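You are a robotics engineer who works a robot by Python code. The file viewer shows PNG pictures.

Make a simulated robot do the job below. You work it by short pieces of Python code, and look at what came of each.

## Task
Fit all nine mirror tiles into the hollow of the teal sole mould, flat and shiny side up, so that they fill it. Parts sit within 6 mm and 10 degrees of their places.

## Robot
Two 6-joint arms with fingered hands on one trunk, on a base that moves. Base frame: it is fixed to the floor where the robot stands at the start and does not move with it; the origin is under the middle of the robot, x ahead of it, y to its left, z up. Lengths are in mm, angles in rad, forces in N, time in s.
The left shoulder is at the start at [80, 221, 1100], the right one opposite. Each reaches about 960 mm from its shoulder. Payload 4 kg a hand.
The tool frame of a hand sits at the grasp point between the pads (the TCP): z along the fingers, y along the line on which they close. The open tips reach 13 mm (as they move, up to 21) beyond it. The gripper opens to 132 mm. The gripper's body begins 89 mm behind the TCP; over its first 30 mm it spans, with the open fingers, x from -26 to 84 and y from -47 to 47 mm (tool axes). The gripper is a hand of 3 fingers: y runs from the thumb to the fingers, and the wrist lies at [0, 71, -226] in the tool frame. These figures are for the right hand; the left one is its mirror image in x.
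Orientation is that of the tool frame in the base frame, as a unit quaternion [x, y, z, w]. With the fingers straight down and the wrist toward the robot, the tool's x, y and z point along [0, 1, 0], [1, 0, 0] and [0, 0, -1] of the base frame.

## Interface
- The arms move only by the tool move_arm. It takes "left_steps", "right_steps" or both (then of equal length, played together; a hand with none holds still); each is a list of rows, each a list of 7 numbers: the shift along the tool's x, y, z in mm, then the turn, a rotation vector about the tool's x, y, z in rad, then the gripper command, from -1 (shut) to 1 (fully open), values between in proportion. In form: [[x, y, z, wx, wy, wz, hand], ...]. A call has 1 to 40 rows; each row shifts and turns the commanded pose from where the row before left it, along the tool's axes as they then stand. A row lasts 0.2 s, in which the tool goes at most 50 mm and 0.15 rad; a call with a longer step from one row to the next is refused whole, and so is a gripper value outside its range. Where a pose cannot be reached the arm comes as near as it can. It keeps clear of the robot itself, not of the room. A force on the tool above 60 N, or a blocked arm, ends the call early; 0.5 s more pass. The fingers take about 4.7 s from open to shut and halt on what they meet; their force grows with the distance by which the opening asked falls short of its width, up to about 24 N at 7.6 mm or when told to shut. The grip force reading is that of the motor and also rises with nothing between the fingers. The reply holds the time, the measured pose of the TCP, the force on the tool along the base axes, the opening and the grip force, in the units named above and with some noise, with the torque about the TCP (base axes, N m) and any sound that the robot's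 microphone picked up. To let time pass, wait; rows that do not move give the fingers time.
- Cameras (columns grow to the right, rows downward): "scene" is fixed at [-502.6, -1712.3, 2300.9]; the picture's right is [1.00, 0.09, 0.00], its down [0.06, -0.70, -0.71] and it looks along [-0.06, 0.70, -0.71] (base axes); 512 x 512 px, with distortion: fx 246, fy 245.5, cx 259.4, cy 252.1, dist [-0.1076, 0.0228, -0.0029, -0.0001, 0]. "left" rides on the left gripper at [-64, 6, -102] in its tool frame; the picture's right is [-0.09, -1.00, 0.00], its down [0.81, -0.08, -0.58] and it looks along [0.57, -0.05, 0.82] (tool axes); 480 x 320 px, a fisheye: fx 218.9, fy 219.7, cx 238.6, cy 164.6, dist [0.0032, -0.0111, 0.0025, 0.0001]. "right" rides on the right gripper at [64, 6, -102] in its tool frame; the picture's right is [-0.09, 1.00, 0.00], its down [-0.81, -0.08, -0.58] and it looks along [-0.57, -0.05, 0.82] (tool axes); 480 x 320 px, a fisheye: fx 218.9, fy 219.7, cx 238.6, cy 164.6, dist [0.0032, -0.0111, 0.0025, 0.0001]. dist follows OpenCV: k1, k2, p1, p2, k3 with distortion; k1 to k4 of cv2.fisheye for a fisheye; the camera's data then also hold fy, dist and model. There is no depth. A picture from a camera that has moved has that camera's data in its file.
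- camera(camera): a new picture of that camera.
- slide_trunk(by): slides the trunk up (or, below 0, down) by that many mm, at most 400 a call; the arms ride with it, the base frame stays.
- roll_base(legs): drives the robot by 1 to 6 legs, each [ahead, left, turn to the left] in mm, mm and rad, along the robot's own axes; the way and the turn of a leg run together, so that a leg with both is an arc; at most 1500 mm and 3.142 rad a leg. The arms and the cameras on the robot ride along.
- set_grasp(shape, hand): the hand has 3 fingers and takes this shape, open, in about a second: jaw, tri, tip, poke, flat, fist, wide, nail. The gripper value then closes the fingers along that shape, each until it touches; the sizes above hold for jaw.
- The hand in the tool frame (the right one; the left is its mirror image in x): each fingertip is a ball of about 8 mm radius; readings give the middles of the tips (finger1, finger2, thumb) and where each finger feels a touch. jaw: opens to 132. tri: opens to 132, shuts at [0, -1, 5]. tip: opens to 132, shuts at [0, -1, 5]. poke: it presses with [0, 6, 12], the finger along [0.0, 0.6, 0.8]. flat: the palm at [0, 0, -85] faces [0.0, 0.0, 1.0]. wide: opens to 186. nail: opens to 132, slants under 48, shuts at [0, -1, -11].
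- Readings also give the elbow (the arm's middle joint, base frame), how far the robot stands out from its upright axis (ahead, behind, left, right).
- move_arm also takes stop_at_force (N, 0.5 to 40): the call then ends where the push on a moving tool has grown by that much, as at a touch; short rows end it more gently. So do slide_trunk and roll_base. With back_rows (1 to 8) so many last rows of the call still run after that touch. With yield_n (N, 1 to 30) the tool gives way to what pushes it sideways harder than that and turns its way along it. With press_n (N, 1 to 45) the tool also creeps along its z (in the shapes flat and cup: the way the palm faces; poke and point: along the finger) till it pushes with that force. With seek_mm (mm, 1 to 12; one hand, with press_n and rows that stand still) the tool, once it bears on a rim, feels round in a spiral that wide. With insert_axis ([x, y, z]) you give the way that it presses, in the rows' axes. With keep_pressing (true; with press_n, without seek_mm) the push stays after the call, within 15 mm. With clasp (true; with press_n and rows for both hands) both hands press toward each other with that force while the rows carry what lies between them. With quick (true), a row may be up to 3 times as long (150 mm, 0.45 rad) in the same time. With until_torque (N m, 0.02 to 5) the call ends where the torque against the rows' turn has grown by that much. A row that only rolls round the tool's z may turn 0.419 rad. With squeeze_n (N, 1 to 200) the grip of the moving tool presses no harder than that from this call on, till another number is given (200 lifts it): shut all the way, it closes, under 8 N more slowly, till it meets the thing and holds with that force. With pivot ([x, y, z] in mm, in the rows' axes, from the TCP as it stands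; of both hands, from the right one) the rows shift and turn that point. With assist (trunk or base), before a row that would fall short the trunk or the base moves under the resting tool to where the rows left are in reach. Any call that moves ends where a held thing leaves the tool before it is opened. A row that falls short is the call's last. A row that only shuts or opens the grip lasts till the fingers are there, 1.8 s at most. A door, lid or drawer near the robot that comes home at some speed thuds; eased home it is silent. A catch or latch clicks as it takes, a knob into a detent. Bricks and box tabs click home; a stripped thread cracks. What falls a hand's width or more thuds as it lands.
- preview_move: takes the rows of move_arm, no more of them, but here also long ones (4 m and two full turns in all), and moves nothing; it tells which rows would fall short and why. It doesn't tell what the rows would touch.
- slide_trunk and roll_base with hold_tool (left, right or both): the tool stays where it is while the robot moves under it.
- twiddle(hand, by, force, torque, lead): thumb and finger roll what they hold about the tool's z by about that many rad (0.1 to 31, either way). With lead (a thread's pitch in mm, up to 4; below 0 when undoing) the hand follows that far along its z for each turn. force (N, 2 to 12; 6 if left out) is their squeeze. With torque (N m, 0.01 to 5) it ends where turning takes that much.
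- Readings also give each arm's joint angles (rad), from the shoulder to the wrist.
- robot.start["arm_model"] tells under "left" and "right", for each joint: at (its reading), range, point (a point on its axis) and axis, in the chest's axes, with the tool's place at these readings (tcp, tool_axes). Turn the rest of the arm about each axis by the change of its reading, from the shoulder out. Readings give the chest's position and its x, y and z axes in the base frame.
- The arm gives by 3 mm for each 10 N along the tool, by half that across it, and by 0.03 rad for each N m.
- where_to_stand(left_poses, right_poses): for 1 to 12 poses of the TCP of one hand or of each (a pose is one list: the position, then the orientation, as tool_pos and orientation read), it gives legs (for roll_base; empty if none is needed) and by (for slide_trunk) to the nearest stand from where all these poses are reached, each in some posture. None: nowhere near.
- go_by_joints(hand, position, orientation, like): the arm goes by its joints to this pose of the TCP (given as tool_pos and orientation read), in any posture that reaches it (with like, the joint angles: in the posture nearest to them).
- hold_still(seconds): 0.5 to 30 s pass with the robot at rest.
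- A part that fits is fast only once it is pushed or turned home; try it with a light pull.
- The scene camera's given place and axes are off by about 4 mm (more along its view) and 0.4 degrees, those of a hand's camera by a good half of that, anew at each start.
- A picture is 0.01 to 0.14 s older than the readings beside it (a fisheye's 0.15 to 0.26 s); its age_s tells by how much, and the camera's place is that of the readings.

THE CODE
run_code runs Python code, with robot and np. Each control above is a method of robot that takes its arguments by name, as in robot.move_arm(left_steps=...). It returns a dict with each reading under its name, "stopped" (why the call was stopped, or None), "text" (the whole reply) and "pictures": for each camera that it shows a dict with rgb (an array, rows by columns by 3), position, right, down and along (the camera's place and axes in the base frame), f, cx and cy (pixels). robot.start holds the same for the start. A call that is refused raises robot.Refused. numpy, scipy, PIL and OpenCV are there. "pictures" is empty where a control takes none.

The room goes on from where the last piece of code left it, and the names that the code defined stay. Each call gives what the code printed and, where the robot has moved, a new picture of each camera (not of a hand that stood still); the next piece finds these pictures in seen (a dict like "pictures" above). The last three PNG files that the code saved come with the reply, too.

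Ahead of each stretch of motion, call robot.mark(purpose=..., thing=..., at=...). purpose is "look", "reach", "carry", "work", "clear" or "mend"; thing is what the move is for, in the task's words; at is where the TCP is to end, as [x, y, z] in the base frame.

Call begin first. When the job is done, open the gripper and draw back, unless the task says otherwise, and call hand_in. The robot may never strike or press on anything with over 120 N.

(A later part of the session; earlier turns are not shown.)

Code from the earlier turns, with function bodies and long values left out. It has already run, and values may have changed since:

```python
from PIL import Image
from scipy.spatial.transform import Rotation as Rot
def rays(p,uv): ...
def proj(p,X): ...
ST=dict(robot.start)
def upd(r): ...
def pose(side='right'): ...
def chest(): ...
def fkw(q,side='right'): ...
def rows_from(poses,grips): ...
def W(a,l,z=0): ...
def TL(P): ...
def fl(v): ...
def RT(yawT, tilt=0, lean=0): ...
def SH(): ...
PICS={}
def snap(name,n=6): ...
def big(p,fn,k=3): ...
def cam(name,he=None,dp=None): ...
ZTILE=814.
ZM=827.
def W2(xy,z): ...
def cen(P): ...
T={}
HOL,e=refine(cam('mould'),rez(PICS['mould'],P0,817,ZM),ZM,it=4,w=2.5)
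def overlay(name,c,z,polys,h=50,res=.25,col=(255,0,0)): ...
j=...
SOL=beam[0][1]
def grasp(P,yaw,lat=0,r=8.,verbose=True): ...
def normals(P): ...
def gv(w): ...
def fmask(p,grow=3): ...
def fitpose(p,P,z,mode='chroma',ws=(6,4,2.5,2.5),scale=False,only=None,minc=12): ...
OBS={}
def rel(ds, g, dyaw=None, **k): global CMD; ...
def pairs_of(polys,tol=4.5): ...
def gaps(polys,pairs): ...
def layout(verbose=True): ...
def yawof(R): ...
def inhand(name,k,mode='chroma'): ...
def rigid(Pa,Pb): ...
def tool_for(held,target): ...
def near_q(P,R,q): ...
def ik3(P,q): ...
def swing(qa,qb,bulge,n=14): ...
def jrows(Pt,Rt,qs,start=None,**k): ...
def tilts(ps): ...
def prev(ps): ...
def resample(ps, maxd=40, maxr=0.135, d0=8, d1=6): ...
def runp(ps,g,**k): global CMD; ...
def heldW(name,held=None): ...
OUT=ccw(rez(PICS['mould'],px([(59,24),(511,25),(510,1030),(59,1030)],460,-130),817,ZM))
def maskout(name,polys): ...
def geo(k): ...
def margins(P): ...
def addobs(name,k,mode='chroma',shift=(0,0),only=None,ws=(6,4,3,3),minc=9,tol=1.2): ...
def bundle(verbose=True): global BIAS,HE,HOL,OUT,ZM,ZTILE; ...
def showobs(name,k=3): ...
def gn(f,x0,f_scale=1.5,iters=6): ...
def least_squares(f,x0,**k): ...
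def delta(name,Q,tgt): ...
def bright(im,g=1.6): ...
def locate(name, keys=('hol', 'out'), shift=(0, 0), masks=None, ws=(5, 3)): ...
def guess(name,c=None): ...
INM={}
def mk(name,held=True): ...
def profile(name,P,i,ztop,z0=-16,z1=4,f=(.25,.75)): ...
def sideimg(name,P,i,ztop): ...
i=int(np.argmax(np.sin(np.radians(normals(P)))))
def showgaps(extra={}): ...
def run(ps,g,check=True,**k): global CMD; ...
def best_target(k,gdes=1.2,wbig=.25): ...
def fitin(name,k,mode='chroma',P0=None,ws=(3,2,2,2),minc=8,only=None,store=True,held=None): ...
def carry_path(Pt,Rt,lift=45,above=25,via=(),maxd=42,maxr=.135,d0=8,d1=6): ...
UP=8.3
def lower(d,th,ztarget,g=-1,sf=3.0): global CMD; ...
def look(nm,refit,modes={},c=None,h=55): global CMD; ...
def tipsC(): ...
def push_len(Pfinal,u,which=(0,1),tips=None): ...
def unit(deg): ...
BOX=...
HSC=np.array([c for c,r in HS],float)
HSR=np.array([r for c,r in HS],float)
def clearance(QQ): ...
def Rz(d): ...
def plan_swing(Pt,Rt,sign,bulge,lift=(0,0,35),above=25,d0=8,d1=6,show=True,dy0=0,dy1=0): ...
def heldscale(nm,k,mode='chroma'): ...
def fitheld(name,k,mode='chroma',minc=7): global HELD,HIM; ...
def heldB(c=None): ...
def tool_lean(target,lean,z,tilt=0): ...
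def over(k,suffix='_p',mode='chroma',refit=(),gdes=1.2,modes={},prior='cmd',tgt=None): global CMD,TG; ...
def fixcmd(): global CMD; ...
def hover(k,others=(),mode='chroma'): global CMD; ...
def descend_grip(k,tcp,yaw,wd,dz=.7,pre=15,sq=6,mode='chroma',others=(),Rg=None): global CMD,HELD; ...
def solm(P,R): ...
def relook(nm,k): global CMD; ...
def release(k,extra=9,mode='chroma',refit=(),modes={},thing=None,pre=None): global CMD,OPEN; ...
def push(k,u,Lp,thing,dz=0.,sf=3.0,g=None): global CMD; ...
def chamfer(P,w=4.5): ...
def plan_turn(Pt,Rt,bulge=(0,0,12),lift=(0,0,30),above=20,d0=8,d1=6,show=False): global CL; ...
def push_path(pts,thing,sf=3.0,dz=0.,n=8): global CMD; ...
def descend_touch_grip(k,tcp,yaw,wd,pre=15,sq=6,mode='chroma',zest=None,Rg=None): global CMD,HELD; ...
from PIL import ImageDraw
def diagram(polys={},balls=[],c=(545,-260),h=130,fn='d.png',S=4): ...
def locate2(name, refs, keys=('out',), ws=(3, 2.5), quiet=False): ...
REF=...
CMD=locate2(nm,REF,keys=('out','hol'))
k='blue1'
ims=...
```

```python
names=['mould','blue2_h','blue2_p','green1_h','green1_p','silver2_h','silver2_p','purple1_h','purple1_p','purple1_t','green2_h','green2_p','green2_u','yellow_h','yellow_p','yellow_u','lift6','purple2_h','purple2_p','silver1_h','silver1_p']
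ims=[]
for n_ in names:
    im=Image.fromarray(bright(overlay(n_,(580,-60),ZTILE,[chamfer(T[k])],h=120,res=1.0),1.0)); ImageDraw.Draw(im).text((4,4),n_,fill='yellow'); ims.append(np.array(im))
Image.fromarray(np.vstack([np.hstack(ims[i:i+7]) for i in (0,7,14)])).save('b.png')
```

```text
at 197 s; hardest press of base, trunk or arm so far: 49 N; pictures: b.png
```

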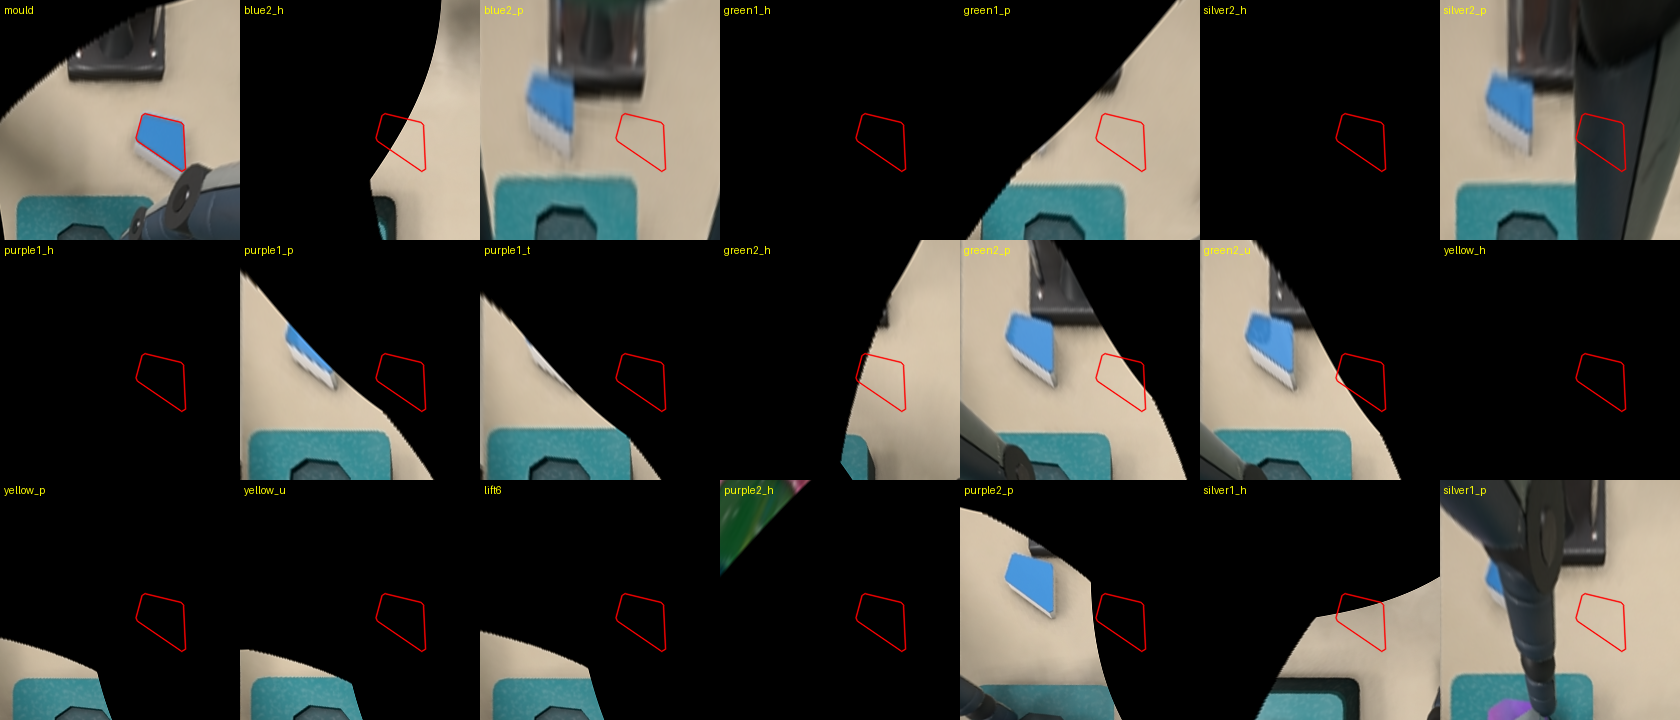

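```python
Tb0=T[k].copy()
for n_ in ['purple2_p','purple2_q','purple2_s','green2_p','green2_u','silver2_p']:
    c=cam(n_); c['mask']=fmask(c,0)
    Q,x,O,e=fitpose(c,Tb0+[-91,39],ZTILE,'chroma',ws=(6,4,3),minc=8); xs=fitpose(c,Q,ZTILE,'chroma',ws=(3,3),scale=True,minc=8)[1]; print(n_,cen(Q),x,e,xs[3])
def crop(n_,X,m=15,S=520):
    c=cam(n_); uv=proj(c,X); lo=uv.min(0)-m; hi=uv.max(0)+m; s=max(hi-lo); ce=(lo+hi)/2; lo=ce-s/2
    im=Image.fromarray(np.asarray(c['rgb']).astype(np.uint8)).transform((S,S),Image.EXTENT,(lo[0]+.5,lo[1]+.5,lo[0]+s+.5,lo[1]+s+.5),Image.BICUBIC)
    return im,lo,S/s
bx=np.array([W(a,l,z) for a in(500,630) for l in(-70,240) for z in(800,935)])
ims=[]
for n_ in ['far','near','blue2_p','silver2_p','silver1_p','purple2_h']:
    im,lo,s=crop(n_,bx); ImageDraw.Draw(im).text((4,4),n_,fill='yellow'); ims.append(np.array(im)); print(n_,TL(cam(n_)['position']),cam(n_)['position'][2])
Image.fromarray(np.vstack([np.hstack(ims[:3]),np.hstack(ims[3:])])).save('b.png')
```

```text
purple2_p [531.94 -39.11] [-0.24  0.59 -2.22] 0.09609171939926542 0.0049691195065485845
purple2_q [531.6  -39.02] [-0.58  0.69 -2.01] 0.016327746757648143 0.002603417634405179
purple2_s [531.45 -39.86] [-0.73 -0.16 -1.85] 0.007462531494605074 0.0033686226904410276
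green2_p [532.02 -38.95] [-0.16  0.75 -2.47] 0.09717988042593041 0.0007374589369893194
green2_u [531.73 -39.14] [-0.45  0.57 -2.37] 0.09927966949646658 -0.0035674049284432235
silver2_p [531.73 -40.39] [-0.45 -0.68 -2.58] 0.20790835878173847 -0.0036208679860811606
far [715.72 319.41] 1085.0189398820662
near [747.89 -94.28] 1069.8894496471019
blue2_p [ 560.22 -446.58] 947.7380817047446
silver2_p [ 545.64 -407.02] 958.4805133534368
silver1_p [ 598.77 -279.56] 953.8180410338512
purple2_h [653.9  372.56] 948.6929732221846
at 197 s; hardest press of base, trunk or arm so far: 49 N; pictures: b.png
```

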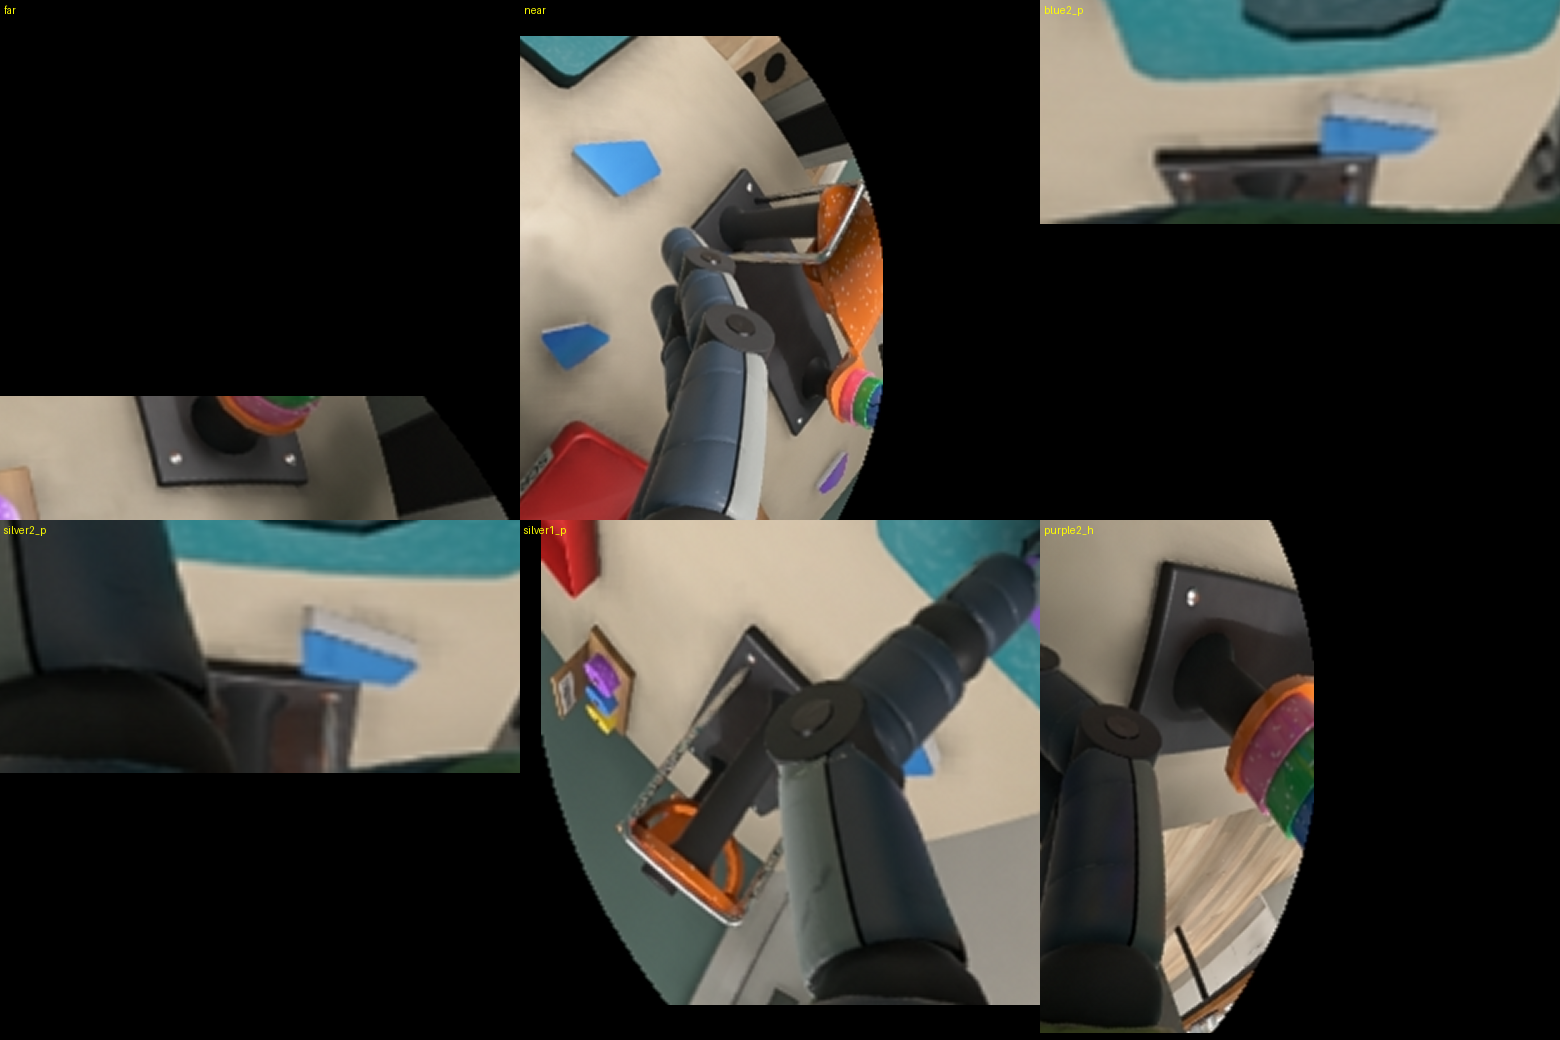

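```python
Qs_=[]
for n_ in ['purple2_p','purple2_q','green2_p','green2_u']:
    c=cam(n_); c['mask']=fmask(c,0); Qs_.append(fitpose(c,Tb0+[-91,39],ZTILE,'chroma',ws=(6,4,3),minc=8)[0])
T[k]=np.mean(Qs_,0); SOL[k][2]-=rigid(Tb0,T[k])[0]
for kk in [kk for kk in OBS if kk[1]=='blue1']: del OBS[kk]
print(T[k],normals(T[k]),np.degrees(SOL[k][2])); layout(False)
def ray1(n_,uv): c=cam(n_); return c['position'],rays(c,np.array([uv]))[0]
def tri(obs):
    A=np.zeros((3,3)); b=np.zeros(3); rs=[ray1(*o) for o in obs]
    for o,d in rs: d=d/np.linalg.norm(d); M=np.eye(3)-np.outer(d,d); A+=M; b+=M@o
    X=np.linalg.solve(A,b); return np.r_[TL(X),X[2]],[np.linalg.norm(np.cross(X-o,d/np.linalg.norm(d))).round(1) for o,d in rs]
def uvc(n_,x,y): im,lo,s=crop(n_,bx); return n_,lo+np.array([x,y])/s
print(tri([uvc('near',303,259),uvc('silver1_p',101,309)]))
print(tri([uvc('near',343,184),uvc('silver1_p',217,402)]))
def onz(n_,uv,z): o,d=ray1(n_,uv); X=o+d*(z-o[2])/d[2]; return TL(X)
for z in (801.4,807,809): print(z,onz(*uvc('near',237,201),z),onz(*uvc('silver1_p',228,150),z),onz(*uvc('near',224,170),z),onz(*uvc('silver1_p',232,107),z))
bx2=np.array([W(a,l,z) for a in(520,630) for l in(-10,60) for z in(800,935)])
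ims=[]
for n_ in ['near','mould','silver1_v']:
    im,lo,s=crop(n_,bx2,5,600); ImageDraw.Draw(im).text((4,4),n_,fill='yellow'); ims.append(np.array(im))
Image.fromarray(np.hstack(ims)).save('b.png')
```

```text
[[503.62 -38.53]
 [552.58 -74.93]
 [552.15 -23.61]
 [511.9  -12.12]] [-126.63    0.48   74.08  162.6 ] -174.82725057415067
gaps [1.08 0.92] rms 0.1605524882196956
(array([612.57,  21.02, 928.66]), [np.float64(0.1), np.float64(0.1)])
(array([539.46,  22.17, 927.  ]), [np.float64(0.4), np.float64(0.4)])
801.4 [532.15  25.28] [612.77  40.14] [523.96  -2.38] [625.44  -1.86]
807 [536.65  22.79] [612.26  28.39] [528.63  -4.3 ] [624.46 -12.07]
809 [538.26  21.9 ] [612.08  24.2 ] [530.3   -4.98] [624.11 -15.71]
at 197 s; hardest press of base, trunk or arm so far: 49 N; pictures: b.png
```

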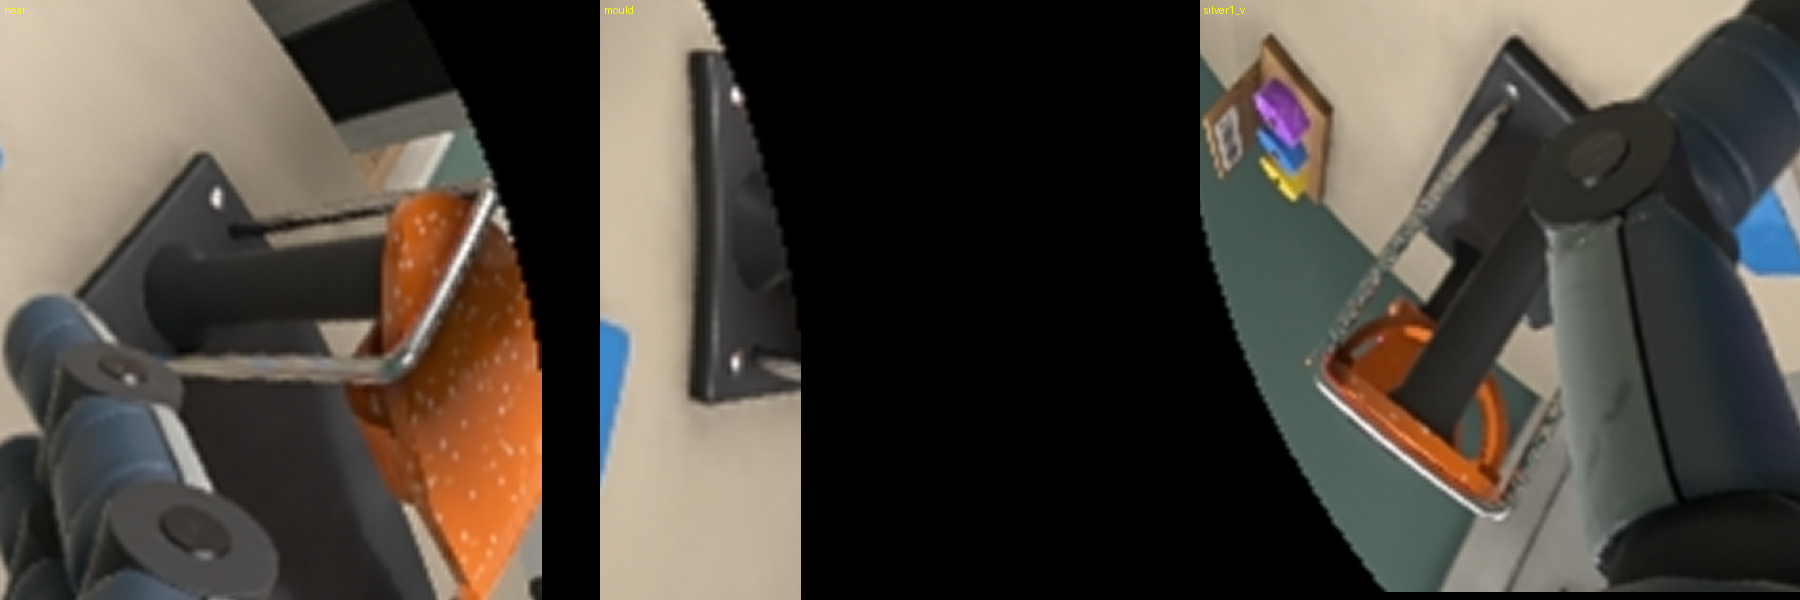

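```python
def uvc2(n_,x,y): im,lo,s=crop(n_,bx2,5,600); return n_,lo+np.array([x,y])/s
for z in (912,918,924): print(z,[onz(*uvc2('near',x,y),z).round(1) for x,y in((383,290),(384,230),(400,203),(440,193))],[onz(*uvc2('silver1_v',x,y),z).round(1) for x,y in((190,430),)])
BOX['shoe']=((545,2,890),(610,240,932)); BOX['hoop']=((537,19,800),(615,60,931)); BOX['foot']=((528,-4,800),(626,250,810))
for yaw,tilt in ((163,0),(163,3),(163,5),(166,0),(166,3),(170,0),(170,3)):
    tcp,wd,balls,_=grasp(T[k],yaw,-6-(yaw-163)*.6)
    for z in (815.5,845):
        q=solm(W(*tcp,z),RT(yaw,tilt)); 
        if q is None: print('   ',yaw,tilt,z,None); continue
        p_,R_,pts=fkw(q); print('   ',yaw,tilt,z,q,'elbow',pts[3].round(),clearance([q]))
print(chest()); print({kk:ST[kk] for kk in ST if 'elbow' in kk or 'stand' in kk or 'out' in kk or 'base' in kk})
P_=W(*tcp,815.5); 
print(robot.where_to_stand(right_poses=[fl(P_)+[float(x) for x in Rot.from_matrix(RT(165,3)).as_quat()]])['text'])
```

```text
912 [array([586.8,  17.7]), array([575.2,   8.4]), array([563.5,   8.4]), array([544.1,  18.1])] [array([563.4, 323.9])]
918 [array([592.9,  13.4]), array([581.7,   4.5]), array([570.5,   4.5]), array([551.8,  13.9])] [array([571.5, 200.3])]
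924 [array([599.1,   9.2]), array([588.3,   0.6]), array([577.5,   0.6]), array([559.6,   9.6])] [array([579.5,  76.7])]
tcp [529.7  -32.13] yaw 163 width 45.9 finger diff 0.2 angles [  1.  -2. -17.] to corner [ 0.   0.  15.7]
    163 0 815.5 None
    163 0 845 None
tcp [529.7  -32.13] yaw 163 width 45.9 finger diff 0.2 angles [  1.  -2. -17.] to corner [ 0.   0.  15.7]
    163 3 815.5 [ 0.72 -0.62  0.    1.72 -0.32 -0.44 -2.78] elbow [ 176.  -58. 1228.] {'shoe': -21, 'sign': 317, 'rack': 258, 'tray': 175, 'mould': 81, 'wallA': 350, 'wallL': 456, 'table': 0, 'leftarm': 206, 'hoop': -6, 'foot': 21}
    163 3 845 [ 0.72 -0.66  0.    1.84 -0.27 -0.51 -2.83] elbow [ 166.  -50. 1236.] {'shoe': -7, 'sign': 324, 'rack': 269, 'tray': 182, 'mould': 90, 'wallA': 350, 'wallL': 454, 'table': 29, 'leftarm': 204, 'hoop': 5, 'foot': 33}
tcp [529.7  -32.13] yaw 163 width 45.9 finger diff 0.2 angles [  1.  -2. -17.] to corner [ 0.   0.  15.7]
    163 5 815.5 [ 0.64 -0.61  0.    1.72 -0.46 -0.47 -2.61] elbow [ 168.  -70. 1227.] {'shoe': -25, 'sign': 313, 'rack': 254, 'tray': 174, 'mould': 85, 'wallA': 349, 'wallL': 470, 'table': -1, 'leftarm': 220, 'hoop': -10, 'foot': 21}
    163 5 845 [ 0.64 -0.65  0.    1.83 -0.41 -0.54 -2.67] elbow [ 158.  -62. 1235.] {'shoe': -10, 'sign': 320, 'rack': 265, 'tray': 181, 'mould': 91, 'wallA': 349, 'wallL': 469, 'table': 29, 'leftarm': 219, 'hoop': 1, 'foot': 33}
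tcp [529.68 -30.48] yaw 166 width 45.0 finger diff 1.4 angles [ -1.  -5. -14.] to corner [ 0.   0.  12.4]
    166 0 815.5 None
    166 0 845 None
tcp [529.68 -30.48] yaw 166 width 45.0 finger diff 1.4 angles [ -1.  -5. -14.] to corner [ 0.   0.  12.4]
    166 3 815.5 [ 0.74 -0.62  0.    1.72 -0.21 -0.42 -2.93] elbow [ 178.  -55. 1228.] {'shoe': -22, 'sign': 316, 'rack': 257, 'tray': 173, 'mould': 81, 'wallA': 349, 'wallL': 452, 'table': 0, 'leftarm': 202, 'hoop': -8, 'foot': 22}
    166 3 845 [ 0.74 -0.66  0.    1.84 -0.18 -0.49 -2.96] elbow [ 168.  -46. 1236.] {'shoe': -8, 'sign': 323, 'rack': 267, 'tray': 180, 'mould': 94, 'wallA': 349, 'wallL': 450, 'table': 29, 'leftarm': 200, 'hoop': 3, 'foot': 34}
tcp [529.68 -28.32] yaw 170 width 44.1 finger diff 3.1 angles [ -5. -10. -10.] to corner [0. 0. 8.]
    170 0 815.5 [ 0.88 -0.62  0.    1.73  0.23 -0.42  2.82] elbow [ 197.  -36. 1229.] {'shoe': -18, 'sign': 320, 'rack': 261, 'tray': 172, 'mould': 76, 'wallA': 349, 'wallL': 425, 'table': 0, 'leftarm': 175, 'hoop': -4, 'foot': 22}
    170 0 845 [ 0.88 -0.66  0.    1.84  0.2  -0.49  2.85] elbow [ 189.  -26. 1237.] {'shoe': -5, 'sign': 327, 'rack': 271, 'tray': 178, 'mould': 98, 'wallA': 349, 'wallL': 421, 'table': 30, 'leftarm': 171, 'hoop': 7, 'foot': 35}
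tcp [529.68 -28.32] yaw 170 width 44.1 finger diff 3.1 angles [ -5. -10. -10.] to corner [0. 0. 8.]
    170 3 815.5 None
    170 3 845 None
(array([ 237.5,   39.4, 1555.5]), array([[ 1., -0.,  0.],
       [ 0.,  1., -0.],
       [-0.,  0.,  1.]]))
{'left_elbow': [251.4, 292.8, 1188.2], 'right_elbow': [314.4, -202.6, 1178.9], 'stands out': [354.0, 290.0, 328.0, 619.0], "left joints allow a turn about the tool's z of": [2.094, -3.665], "right joints allow a turn about the tool's z of": [1.92, -0.524], 'right hand out of reach, approached as far as the arm can': "row 13 (row 13: the arm can't take that pose from this posture; short by 24.0 mm and 0.105 rad)", 'hardest press of base, trunk or arm so far': '49 N'}
legs: [[0.0, 75.0, 0.0]]
by: 0.0
at 197 s; hardest press of base, trunk or arm so far: 49 N; pictures: scene
```

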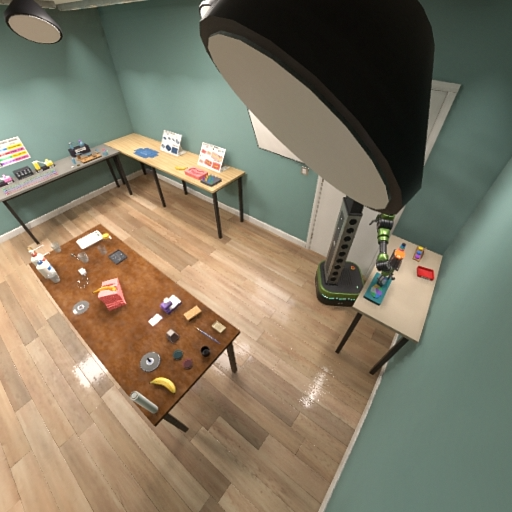

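```python
for yaw,tilt in ((163,-3),(163,-4),(163,-6),(165,-4)):
    tcp,wd,balls,_=grasp(T[k],yaw,-6-(yaw-163)*.6)
    for z in (816,845):
        q=solm(W(*tcp,z),RT(yaw,tilt)); 
        if q is None: print('   ',yaw,tilt,z,None); continue
        p_,R_,pts=fkw(q); print('   ',yaw,tilt,z,q,'elbow',pts[3].round(),clearance([q]))
        print(robot.where_to_stand(right_poses=[fl(W(*tcp,z))+[float(x) for x in Rot.from_matrix(RT(yaw,tilt)).as_quat()]])['text'].replace('\n',' '))
CMDs=CMD
Pt,Rt=W(529.7,-32.1,816),RT(163,-4)
ps=plan_turn(Pt,Rt,bulge=(0,0,8),lift=(-2,-3,25),above=35,show=True)
```

```text
tcp [529.7  -32.13] yaw 163 width 45.9 finger diff 0.2 angles [  1.  -2. -17.] to corner [ 0.   0.  15.7]
    163 -3 816 [ 0.95 -0.62  0.    1.73  0.24 -0.42  2.89] elbow [ 208.  -28. 1228.] {'shoe': -8, 'sign': 329, 'rack': 270, 'tray': 179, 'mould': 70, 'wallA': 351, 'wallL': 414, 'table': 0, 'leftarm': 164, 'hoop': 6, 'foot': 21}
legs: [[0.0, -75.0, 0.0]] by: 0.0
    163 -3 845 [ 0.95 -0.66  0.    1.84  0.21 -0.49  2.92] elbow [ 200.  -18. 1236.] {'shoe': 3, 'sign': 335, 'rack': 280, 'tray': 183, 'mould': 88, 'wallA': 351, 'wallL': 409, 'table': 29, 'leftarm': 159, 'hoop': 15, 'foot': 34}
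legs: [[75.0, 0.0, 0.0]] by: 0.0
tcp [529.7  -32.13] yaw 163 width 45.9 finger diff 0.2 angles [  1.  -2. -17.] to corner [ 0.   0.  15.7]
    163 -4 816 [ 0.99 -0.62  0.    1.72  0.33 -0.44  2.79] elbow [ 214.  -25. 1228.] {'shoe': -6, 'sign': 331, 'rack': 272, 'tray': 179, 'mould': 69, 'wallA': 351, 'wallL': 407, 'table': 0, 'leftarm': 157, 'hoop': 8, 'foot': 21}
legs: [[75.0, 0.0, 0.0]] by: 0.0
    163 -4 845 [ 0.99 -0.66  0.    1.84  0.28 -0.51  2.84] elbow [ 207.  -14. 1236.] {'shoe': 4, 'sign': 337, 'rack': 281, 'tray': 183, 'mould': 88, 'wallA': 351, 'wallL': 402, 'table': 29, 'leftarm': 152, 'hoop': 17, 'foot': 34}
legs: [[0.0, -75.0, 0.0]] by: 0.0
tcp [529.7  -32.13] yaw 163 width 45.9 finger diff 0.2 angles [  1.  -2. -17.] to corner [ 0.   0.  15.7]
    163 -6 816 [ 1.07 -0.61  0.    1.72  0.47 -0.47  2.62] elbow [ 227.  -19. 1227.] {'shoe': -2, 'sign': 335, 'rack': 275, 'tray': 180, 'mould': 65, 'wallA': 352, 'wallL': 395, 'table': 0, 'leftarm': 145, 'hoop': 12, 'foot': 21}
legs: [[75.0, 0.0, 0.0]] by: 0.0
    163 -6 845 [ 1.06 -0.65  0.    1.83  0.42 -0.54  2.69] elbow [ 220.   -7. 1235.] {'shoe': 7, 'sign': 341, 'rack': 282, 'tray': 183, 'mould': 88, 'wallA': 352, 'wallL': 389, 'table': 29, 'leftarm': 139, 'hoop': 20, 'foot': 34}
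legs: [[75.0, 0.0, 0.0]] by: 0.0
tcp [529.7  -31.03] yaw 165 width 45.3 finger diff 1.0 angles [ -0.  -4. -15.] to corner [ 0.   0.  13.5]
    165 -4 816 [ 1.   -0.62  0.    1.72  0.39 -0.45  2.7 ] elbow [ 216.  -24. 1228.] {'shoe': -7, 'sign': 330, 'rack': 271, 'tray': 178, 'mould': 69, 'wallA': 351, 'wallL': 405, 'table': 0, 'leftarm': 155, 'hoop': 7, 'foot': 22}
legs: [[0.0, 75.0, 0.0]] by: 0.0
    165 -4 845 [ 1.   -0.66  0.    1.84  0.34 -0.52  2.75] elbow [ 209.  -13. 1236.] {'shoe': 3, 'sign': 336, 'rack': 279, 'tray': 182, 'mould': 91, 'wallA': 351, 'wallL': 400, 'table': 29, 'leftarm': 150, 'hoop': 16, 'foot': 35}
legs: [[0.0, 75.0, 0.0]] by: 0.0
tcp [ 556. -210.] 841 elb [374.  -7.] 1180 wr [ 496. -301.] 1051 [ 1.74 -0.04  0.    1.33  0.71 -1.82  0.96]
tcp [ 554. -189.] 867 elb [355.  38.] 1180 wr [ 483. -265.] 1080 [ 1.73 -0.17  0.    1.55  0.77 -1.75  1.17]
tcp [ 547. -144.] 868 elb [323. 100.] 1191 wr [ 466. -194.] 1084 [ 1.68 -0.35  0.    1.72  0.81 -1.48  1.42]
tcp [540. -99.] 864 elb [280. 142.] 1211 wr [ 458. -124.] 1084 [ 1.54 -0.52  0.    1.82  0.79 -1.12  1.71]
tcp [533. -54.] 856 elb [214. 135.] 1231 wr [457. -57.] 1079 [ 1.23 -0.63  0.    1.86  0.62 -0.7   2.26]
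tcp [530. -32.] 816 elb [194.  93.] 1228 wr [457. -26.] 1041 [ 0.99 -0.62  0.    1.72  0.32 -0.44  2.79]
tcp [530. -32.] 816 elb [194.  93.] 1228 wr [457. -26.] 1041 [ 0.99 -0.62  0.    1.72  0.32 -0.44  2.79]
turn -74 tilt 10 16 right hand would fall short: row 12 (row 12: the arm would meet the robot's body; short by 17.0 mm and 0.122 rad; no clear posture reaches the last pose from here; it does with the base 100.0 mm ahead and 0.0 to the left; it does with the tool turned by [0.262, -0.017, 0.017] rad about the base axes; with assist the robot looks for a place from which the rows are in reach) {'shoe': -6, 'sign': 332, 'rack': 273, 'tray': 180, 'mould': -8, 'wallA': 316, 'wallL': 353, 'table': 5, 'leftarm': 103, 'hoop': 9, 'foot': 22} [ 0.99 -0.67  0.    1.33  0.27 -1.87  0.96] [ 1.74 -0.03  0.    1.86  0.81 -0.44  2.85]
at 197 s; hardest press of base, trunk or arm so far: 49 N; pictures: scene
```

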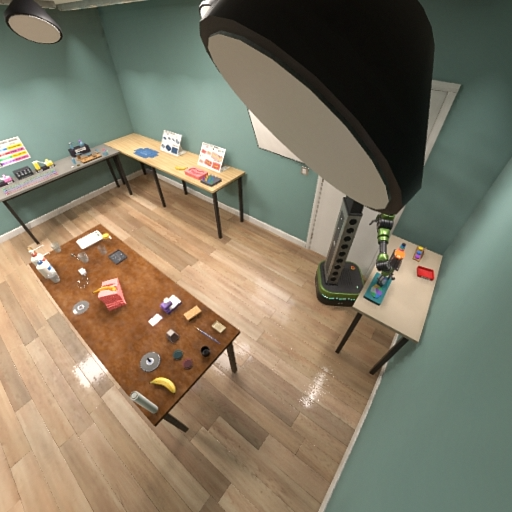

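```python
import io,contextlib
for sh in ((50,0),(80,0),(100,0),(120,0),(100,15),(130,15)):
    for tilt in (-4,-6):
        Pt,Rt=W(529.7+sh[0],-32.1+sh[1],816),RT(163,tilt)
        q=solm(Pt,Rt); q2=solm(Pt+[0,0,35],Rt)
        if q is None or q2 is None or q[6]<0: print(sh,tilt,q,q2); continue
        print(sh,tilt,q,q2[6].round(2),(fkw(q2)[2][3]-chest()[0]).round())
        s=io.StringIO()
        with contextlib.redirect_stdout(s): ps=plan_turn(Pt,Rt,bulge=(0,0,8),lift=(-2,-3,25),above=35)
        print('    ',s.getvalue()[:130])
print({kk:v for kk,v in ST.items() if kk.startswith('left')})
print(TL(np.array(ST['left_elbow'])),TL(np.array(ST['left_tool_pos'])))
```

```text
(50, 0) -4 None None
(50, 0) -6 [ 0.9  -0.51  0.    1.68  0.23 -0.48  2.97] None
(80, 0) -4 None None
(80, 0) -6 None None
(100, 0) -4 None None
(100, 0) -6 None None
(120, 0) -4 [ 0.76 -0.35  0.    1.58 -0.02 -0.53 -3.  ] [ 0.76 -0.39  0.    1.72 -0.02 -0.63 -3.  ]
(120, 0) -6 None None
(100, 15) -4 [ 0.7  -0.4   0.    1.62 -0.1  -0.52 -2.89] [ 0.7  -0.44  0.    1.75 -0.08 -0.61 -2.91]
(100, 15) -6 [ 0.74 -0.41  0.    1.62  0.01 -0.51 -2.99] [ 0.74 -0.44  0.    1.75  0.01 -0.6  -2.99]
(130, 15) -4 [ 0.68 -0.33  0.    1.57 -0.12 -0.54 -2.86] [ 0.68 -0.37  0.    1.7  -0.1  -0.64 -2.88]
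(130, 15) -6 [ 0.72 -0.33  0.    1.57 -0.02 -0.53 -2.95] [ 0.72 -0.37  0.    1.7  -0.02 -0.63 -2.95]
{'left_tool_pos': [467.5, 198.3, 814.7], 'left_orientation': [0.958, 0.282, -0.049, 0.007], 'left_force': [0.9, -1.2, -0.4], 'left_ft_torque': [0.01, 0.02, 0.01], 'left_opening': 132.0, 'left_grip_force': 0.1, 'left_shape': 'jaw', 'left_fingertips': [[-11.6, 74.4, 4.6], [11.8, 74.4, 5.0], [-0.4, -75.3, 4.5]], 'left_joint angles': [-0.501, -0.298, 0.0, 1.536, -0.267, -1.908, -0.536], 'left_elbow': [251.4, 292.8, 1188.2], "left joints allow a turn about the tool's z of": [2.094, -3.665], 'left_mean force': [-0.02, -0.17, 0.02]}
[ 57.37 381.63] [290.65 416.41]
at 197 s; hardest press of base, trunk or arm so far: 49 N; pictures: none, as the robot has not moved
```

```python
for D in (70,100,130,160):
    sh=np.array([D,0,0.])
    Pt,Rt=W(529.7,-32.1,816)+sh,RT(163,-3)
    q=solm(Pt,Rt); q2=solm(Pt+[0,0,35],Rt)
    print(D,q,None if q2 is None else (fkw(q2)[2][3]-chest()[0]).round(),'place',solm(W(543,-262,838)+sh,RT(348,-3)),solm(W(543,-262,855)+sh,RT(348,-3)))
    if q is None: continue
    qq=lambda R:[float(x) for x in Rot.from_matrix(R).as_quat()]
    print('   ',robot.where_to_stand(right_poses=[fl(Pt)+qq(Rt),fl(Pt+[0,0,45])+qq(Rt),fl(W(543,-262,838)+sh)+qq(RT(348,-3))])['text'].replace('\n',' '))
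```

```text
70 [ 0.57 -0.5   0.    1.67 -0.3  -0.51 -2.62] [ -57. -133. -341.] place [ 1.23  0.09  0.    1.22 -0.35 -1.93 -0.46] [ 1.23  0.08  0.    1.3  -0.36 -1.98 -0.48]
    legs: [[75.0, -75.0, 0.0]] by: 0.0
100 [ 0.48 -0.44  0.    1.64 -0.39 -0.56 -2.48] [ -44. -156. -350.] place [ 1.16  0.13  0.    1.18 -0.31 -1.94 -0.39] [ 1.16  0.11  0.    1.26 -0.31 -2.   -0.4 ]
    legs: [[75.0, -75.0, 0.0]] by: 0.0
130 [ 0.41 -0.38  0.    1.6  -0.44 -0.61 -2.4 ] [ -27. -174. -359.] place [ 1.1   0.16  0.    1.13 -0.26 -1.95 -0.32] [ 1.1   0.15  0.    1.21 -0.27 -2.   -0.33]
    legs: [[75.0, -75.0, 0.0]] by: 0.0
160 [ 0.36 -0.31  0.    1.55 -0.47 -0.65 -2.34] [  -5. -188. -366.] place [ 1.03  0.21  0.    1.07 -0.22 -1.95 -0.25] [ 1.03  0.19  0.    1.15 -0.23 -2.01 -0.27]
    legs: [[75.0, -150.0, 0.0]] by: 0.0
at 197 s; hardest press of base, trunk or arm so far: 49 N; pictures: scene
```

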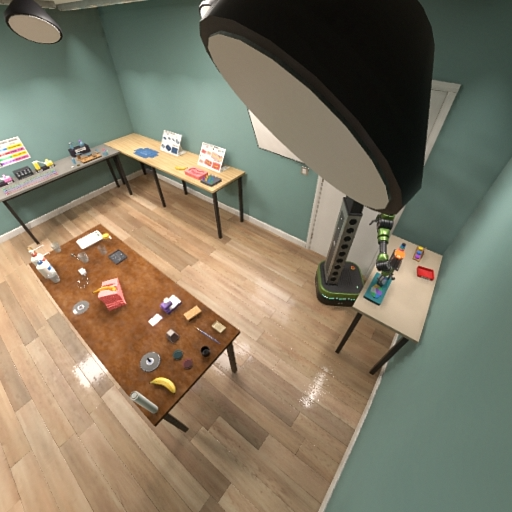

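```python
def prev(ps):
    st=int(np.ceil((len(ps)-1)/40)); p2=ps[::st]+([] if (len(ps)-1)%st==0 else [ps[-1]])
    return robot.preview_move(right_steps=rows_from(p2,[-1]*99)[:40])['text'].split('\n')[0]
for D in (100,130,160):
    sh=np.array([D,0,0.])
    Pt,Rt=W(529.7,-32.1,816)+sh,RT(163,-3)
    s=io.StringIO()
    with contextlib.redirect_stdout(s): ps=plan_turn(Pt,Rt,bulge=(60,-60,8),lift=(-2,-3,25),above=45)
    print(D,s.getvalue()[:200])
    Pt,Rt=W(543,-262,837)+sh,RT(348,-3)
    s=io.StringIO()
    with contextlib.redirect_stdout(s): ps=plan_turn(Pt,Rt,bulge=(0,0,8),lift=(-2,-3,25),above=25)
    print('   ',s.getvalue()[:60])
```

```text
100 turn 286 tilt 10 42 right hand would fall short: row 18, 19, 20, 21 (row 18: the arm would meet the robot's body; short by 14.0 mm and 0.14 rad; another posture of the arm reaches the last pose; with 
    turn 111 tilt 11 21 every row is in reach {'shoe': 119, 'sig
130 turn 286 tilt 11 42 every row is in reach {'shoe': -23, 'sign': 216, 'rack': 170, 'tray': 57, 'mould': -8, 'wallA': 147, 'wallL': 462, 'table': 5, 'leftarm': 233, 'hoop': -27, 'foot': -3} [ 0.41 -0.42
    turn 111 tilt 10 20 every row is in reach {'shoe': 111, 'sig
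160 turn 286 tilt 11 42 every row is in reach {'shoe': -11, 'sign': 191, 'rack': 146, 'tray': 31, 'mould': -8, 'wallA': 134, 'wallL': 446, 'table': 2, 'leftarm': 227, 'hoop': -14, 'foot': -5} [ 0.36 -0.35
    turn 111 tilt 10 21 every row is in reach {'shoe': 110, 'sig
at 197 s; hardest press of base, trunk or arm so far: 49 N; pictures: scene
```

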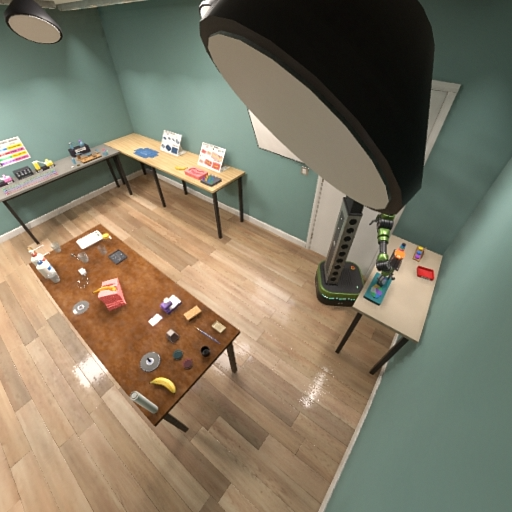

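```python
robot.mark(purpose='clear',thing='silver mirror tile',at=fl(CMD[0]+W(-2.5,-4,28)))
r=rel([(-1.2,-2,.5),(-1,-1.5,5),(-.3,-.5,11),(0,0,8),(0,0,3.5)],gv(OPEN))
robot.mark(purpose='reach',thing='blue mirror tile',at=fl(W(529.7,-32.1,816)))
r=upd(robot.roll_base(legs=[[-150,0,0]])); print(r['text'])
CMD=pose()
nm='back'; p=snap(nm); big(p,'a.png',2)
PICS[nm]['dp']=np.zeros(6)
Image.fromarray(np.hstack([bright(overlay(nm,(545,-270),ZM,[HOL,OUT],h=170,res=.45)),bright(overlay(nm,(545,-270),ZM+UP,list(INM.values()),h=170,res=.45))])).save('b.png')
```

```text
t 198.4 stop None tcp [ 554.11 -213.01] 869.6 yaw -123.1 z [5.4 8.2] F [0.3, -0.2, -0.2] open 54.0 grip 0.0 q [ 1.75 -0.06  0.    1.45  0.72 -1.89  1.01]
t: 200.3
left_tool_pos: [313.1, 197.5, 814.8]
left_orientation: [0.958, 0.284, -0.048, 0.006]
left_force: [-0.7, 0.2, 0.4]
left_ft_torque: [-0.01, -0.02, 0.0]
left_opening: 132.0
left_grip_force: 0.0
left_shape: jaw
left_fingertips: [[-11.6, 74.4, 4.6], [11.8, 74.4, 5.0], [-0.4, -75.3, 4.5]]
left_joint angles: [-0.501, -0.298, 0.0, 1.536, -0.267, -1.908, -0.536]
left_elbow: [100.0, 298.8, 1185.0]
right_tool_pos: [203.1, -475.8, 869.7]
right_orientation: [0.84, -0.536, 0.048, -0.073]
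right_force: [-0.4, 0.1, 0.0]
right_ft_torque: [-0.01, -0.01, -0.04]
right_opening: 54.0
right_grip_force: 0.0
right_shape: jaw
right_fingertips: [[12.4, 34.8, 7.0], [-12.2, 34.6, 5.7], [0.5, -35.6, 4.4]]
right_joint angles: [1.754, -0.059, 0.0, 1.447, 0.723, -1.89, 1.011]
right_elbow: [161.6, -198.2, 1178.9]
trunk travel left (down, up): [-808.0, 32.0]
robot x, y, heading: [85.2, 36.7, 0.002]
stands out: [352.0, 290.0, 328.0, 619.0]
chest position: [82.3, 39.6, 1555.7]
chest axes: [[1.0, 0.0045, 0.0012], [-0.0045, 1.0, 0.0006], [-0.0012, -0.0006, 1.0]]
hardest press of base, trunk or arm so far: 49 N
stops so far: 1
Traceback (most recent call last):
  File "code127", line 8, in <module>
    Image.fromarray(np.hstack([bright(overlay(nm,(545,-270),ZM,[HOL,OUT],h=170,res=.45)),bright(overlay(nm,(545,-270),ZM+UP,list(INM.values()),h=170,res=.45))])).save('b.png')
                                      ~~~~~~~^^^^^^^^^^^^^^^^^^^^^^^^^^^^^^^^^^^^^^^^^^
  File "code19", line 60, in overlay
    im=crop(name,c,z,h,res).copy()
       ~~~~^^^^^^^^^^^^^^^^
TypeError: crop() takes from 2 to 4 positional arguments but 5 were given
at 200 s; hardest press of base, trunk or arm so far: 49 N; pictures: scene, right, left, a.png
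```

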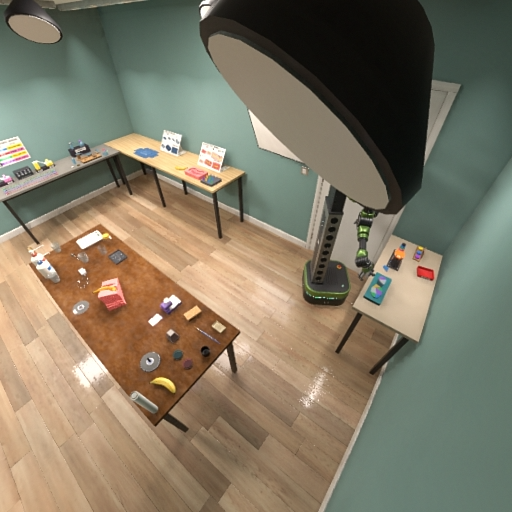

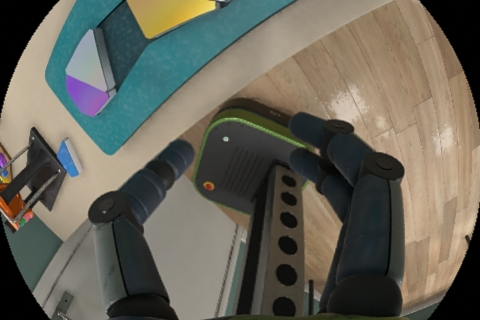

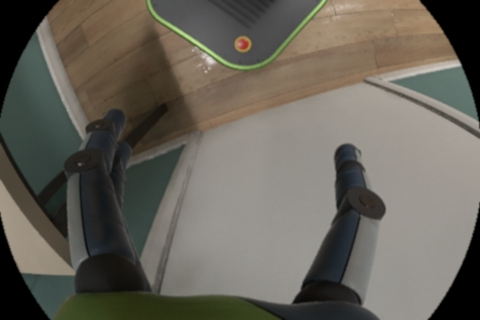

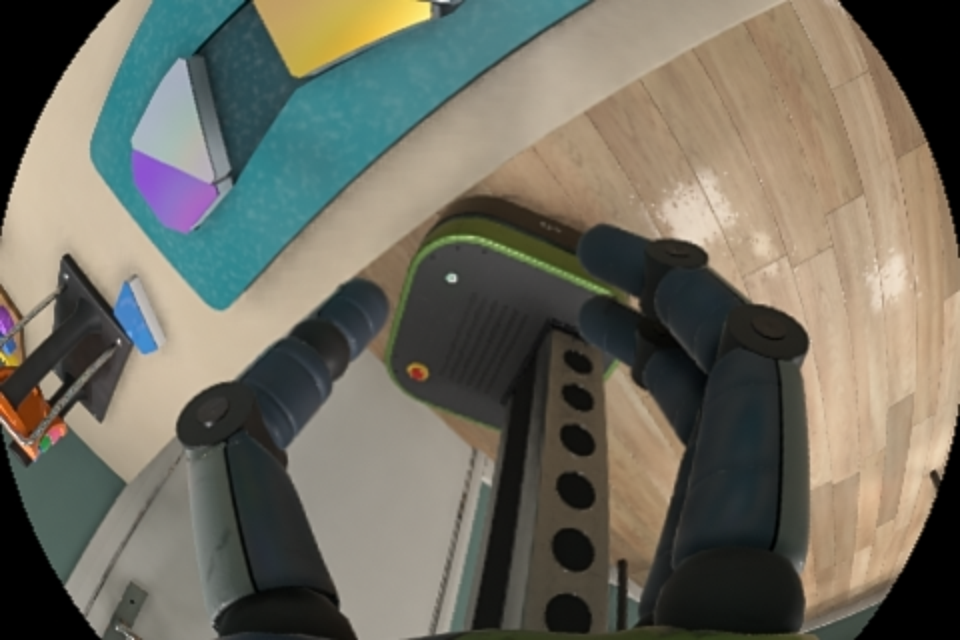

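```python
import linecache,re
crop3=crop
src=''.join(linecache.getlines('code19'))
i=src.index('def crop('); j=re.search(r'\n\S',src[i:]).start()+i
print(src[i:j])
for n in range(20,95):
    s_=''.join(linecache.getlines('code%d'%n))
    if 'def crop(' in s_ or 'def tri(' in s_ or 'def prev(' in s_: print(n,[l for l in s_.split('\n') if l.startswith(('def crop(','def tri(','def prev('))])
exec(src[i:j],globals())
def uvc(n_,x,y): im,lo,s=crop3(n_,bx); return n_,lo+np.array([x,y])/s
Image.fromarray(np.hstack([bright(overlay(nm,(545,-170),ZM,[HOL,OUT],h=170,res=.45)),bright(overlay(nm,(545,-170),ZM+UP,list(INM.values()),h=170,res=.45)),bright(overlay(nm,(545,-170),ZTILE,[T[k]],h=170,res=.45))[:,200:560]])).save('b.png')
```

```text
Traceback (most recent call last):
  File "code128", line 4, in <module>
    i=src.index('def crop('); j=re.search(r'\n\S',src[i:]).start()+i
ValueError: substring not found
at 200 s; hardest press of base, trunk or arm so far: 49 N; pictures: none, as the robot has not moved
```

```python
src=''.join(linecache.getlines('code20'))
i=src.index('def crop('); j=re.search(r'\n\S',src[i:]).start()+i
exec(src[i:j],globals())
Image.fromarray(np.hstack([bright(overlay(nm,(545,-170),ZM,[HOL,OUT],h=170,res=.45))[:,150:600],bright(overlay(nm,(545,-170),ZM+UP,list(INM.values()),h=170,res=.45))[:,150:600],bright(overlay(nm,(545,-170),ZTILE,[T[k]],h=170,res=.45))[:,150:600]])).save('b.png')
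Pl,Rl=locate2(nm,{'purple2':(INM['purple2'],'chroma'),'silver1':(INM['silver1'],'rgb'),'yellow':(INM['yellow'],'chroma')},keys=('hol',),ws=(6,4,2.5))
print(TL(CMD[0]),CMD[0][2],TL(SH()))
```

```text
located2 [ 428.91 -297.09] 868.78 -122.77 dp-dp0 [ 2.37 -3.8  -0.92  2.56  0.78  3.94] med 0.16 [78, 92, 48, 55]
[ 424.89 -295.13] 869.7 [232.62 -66.74]
at 200 s; hardest press of base, trunk or arm so far: 49 N; pictures: b.png
```

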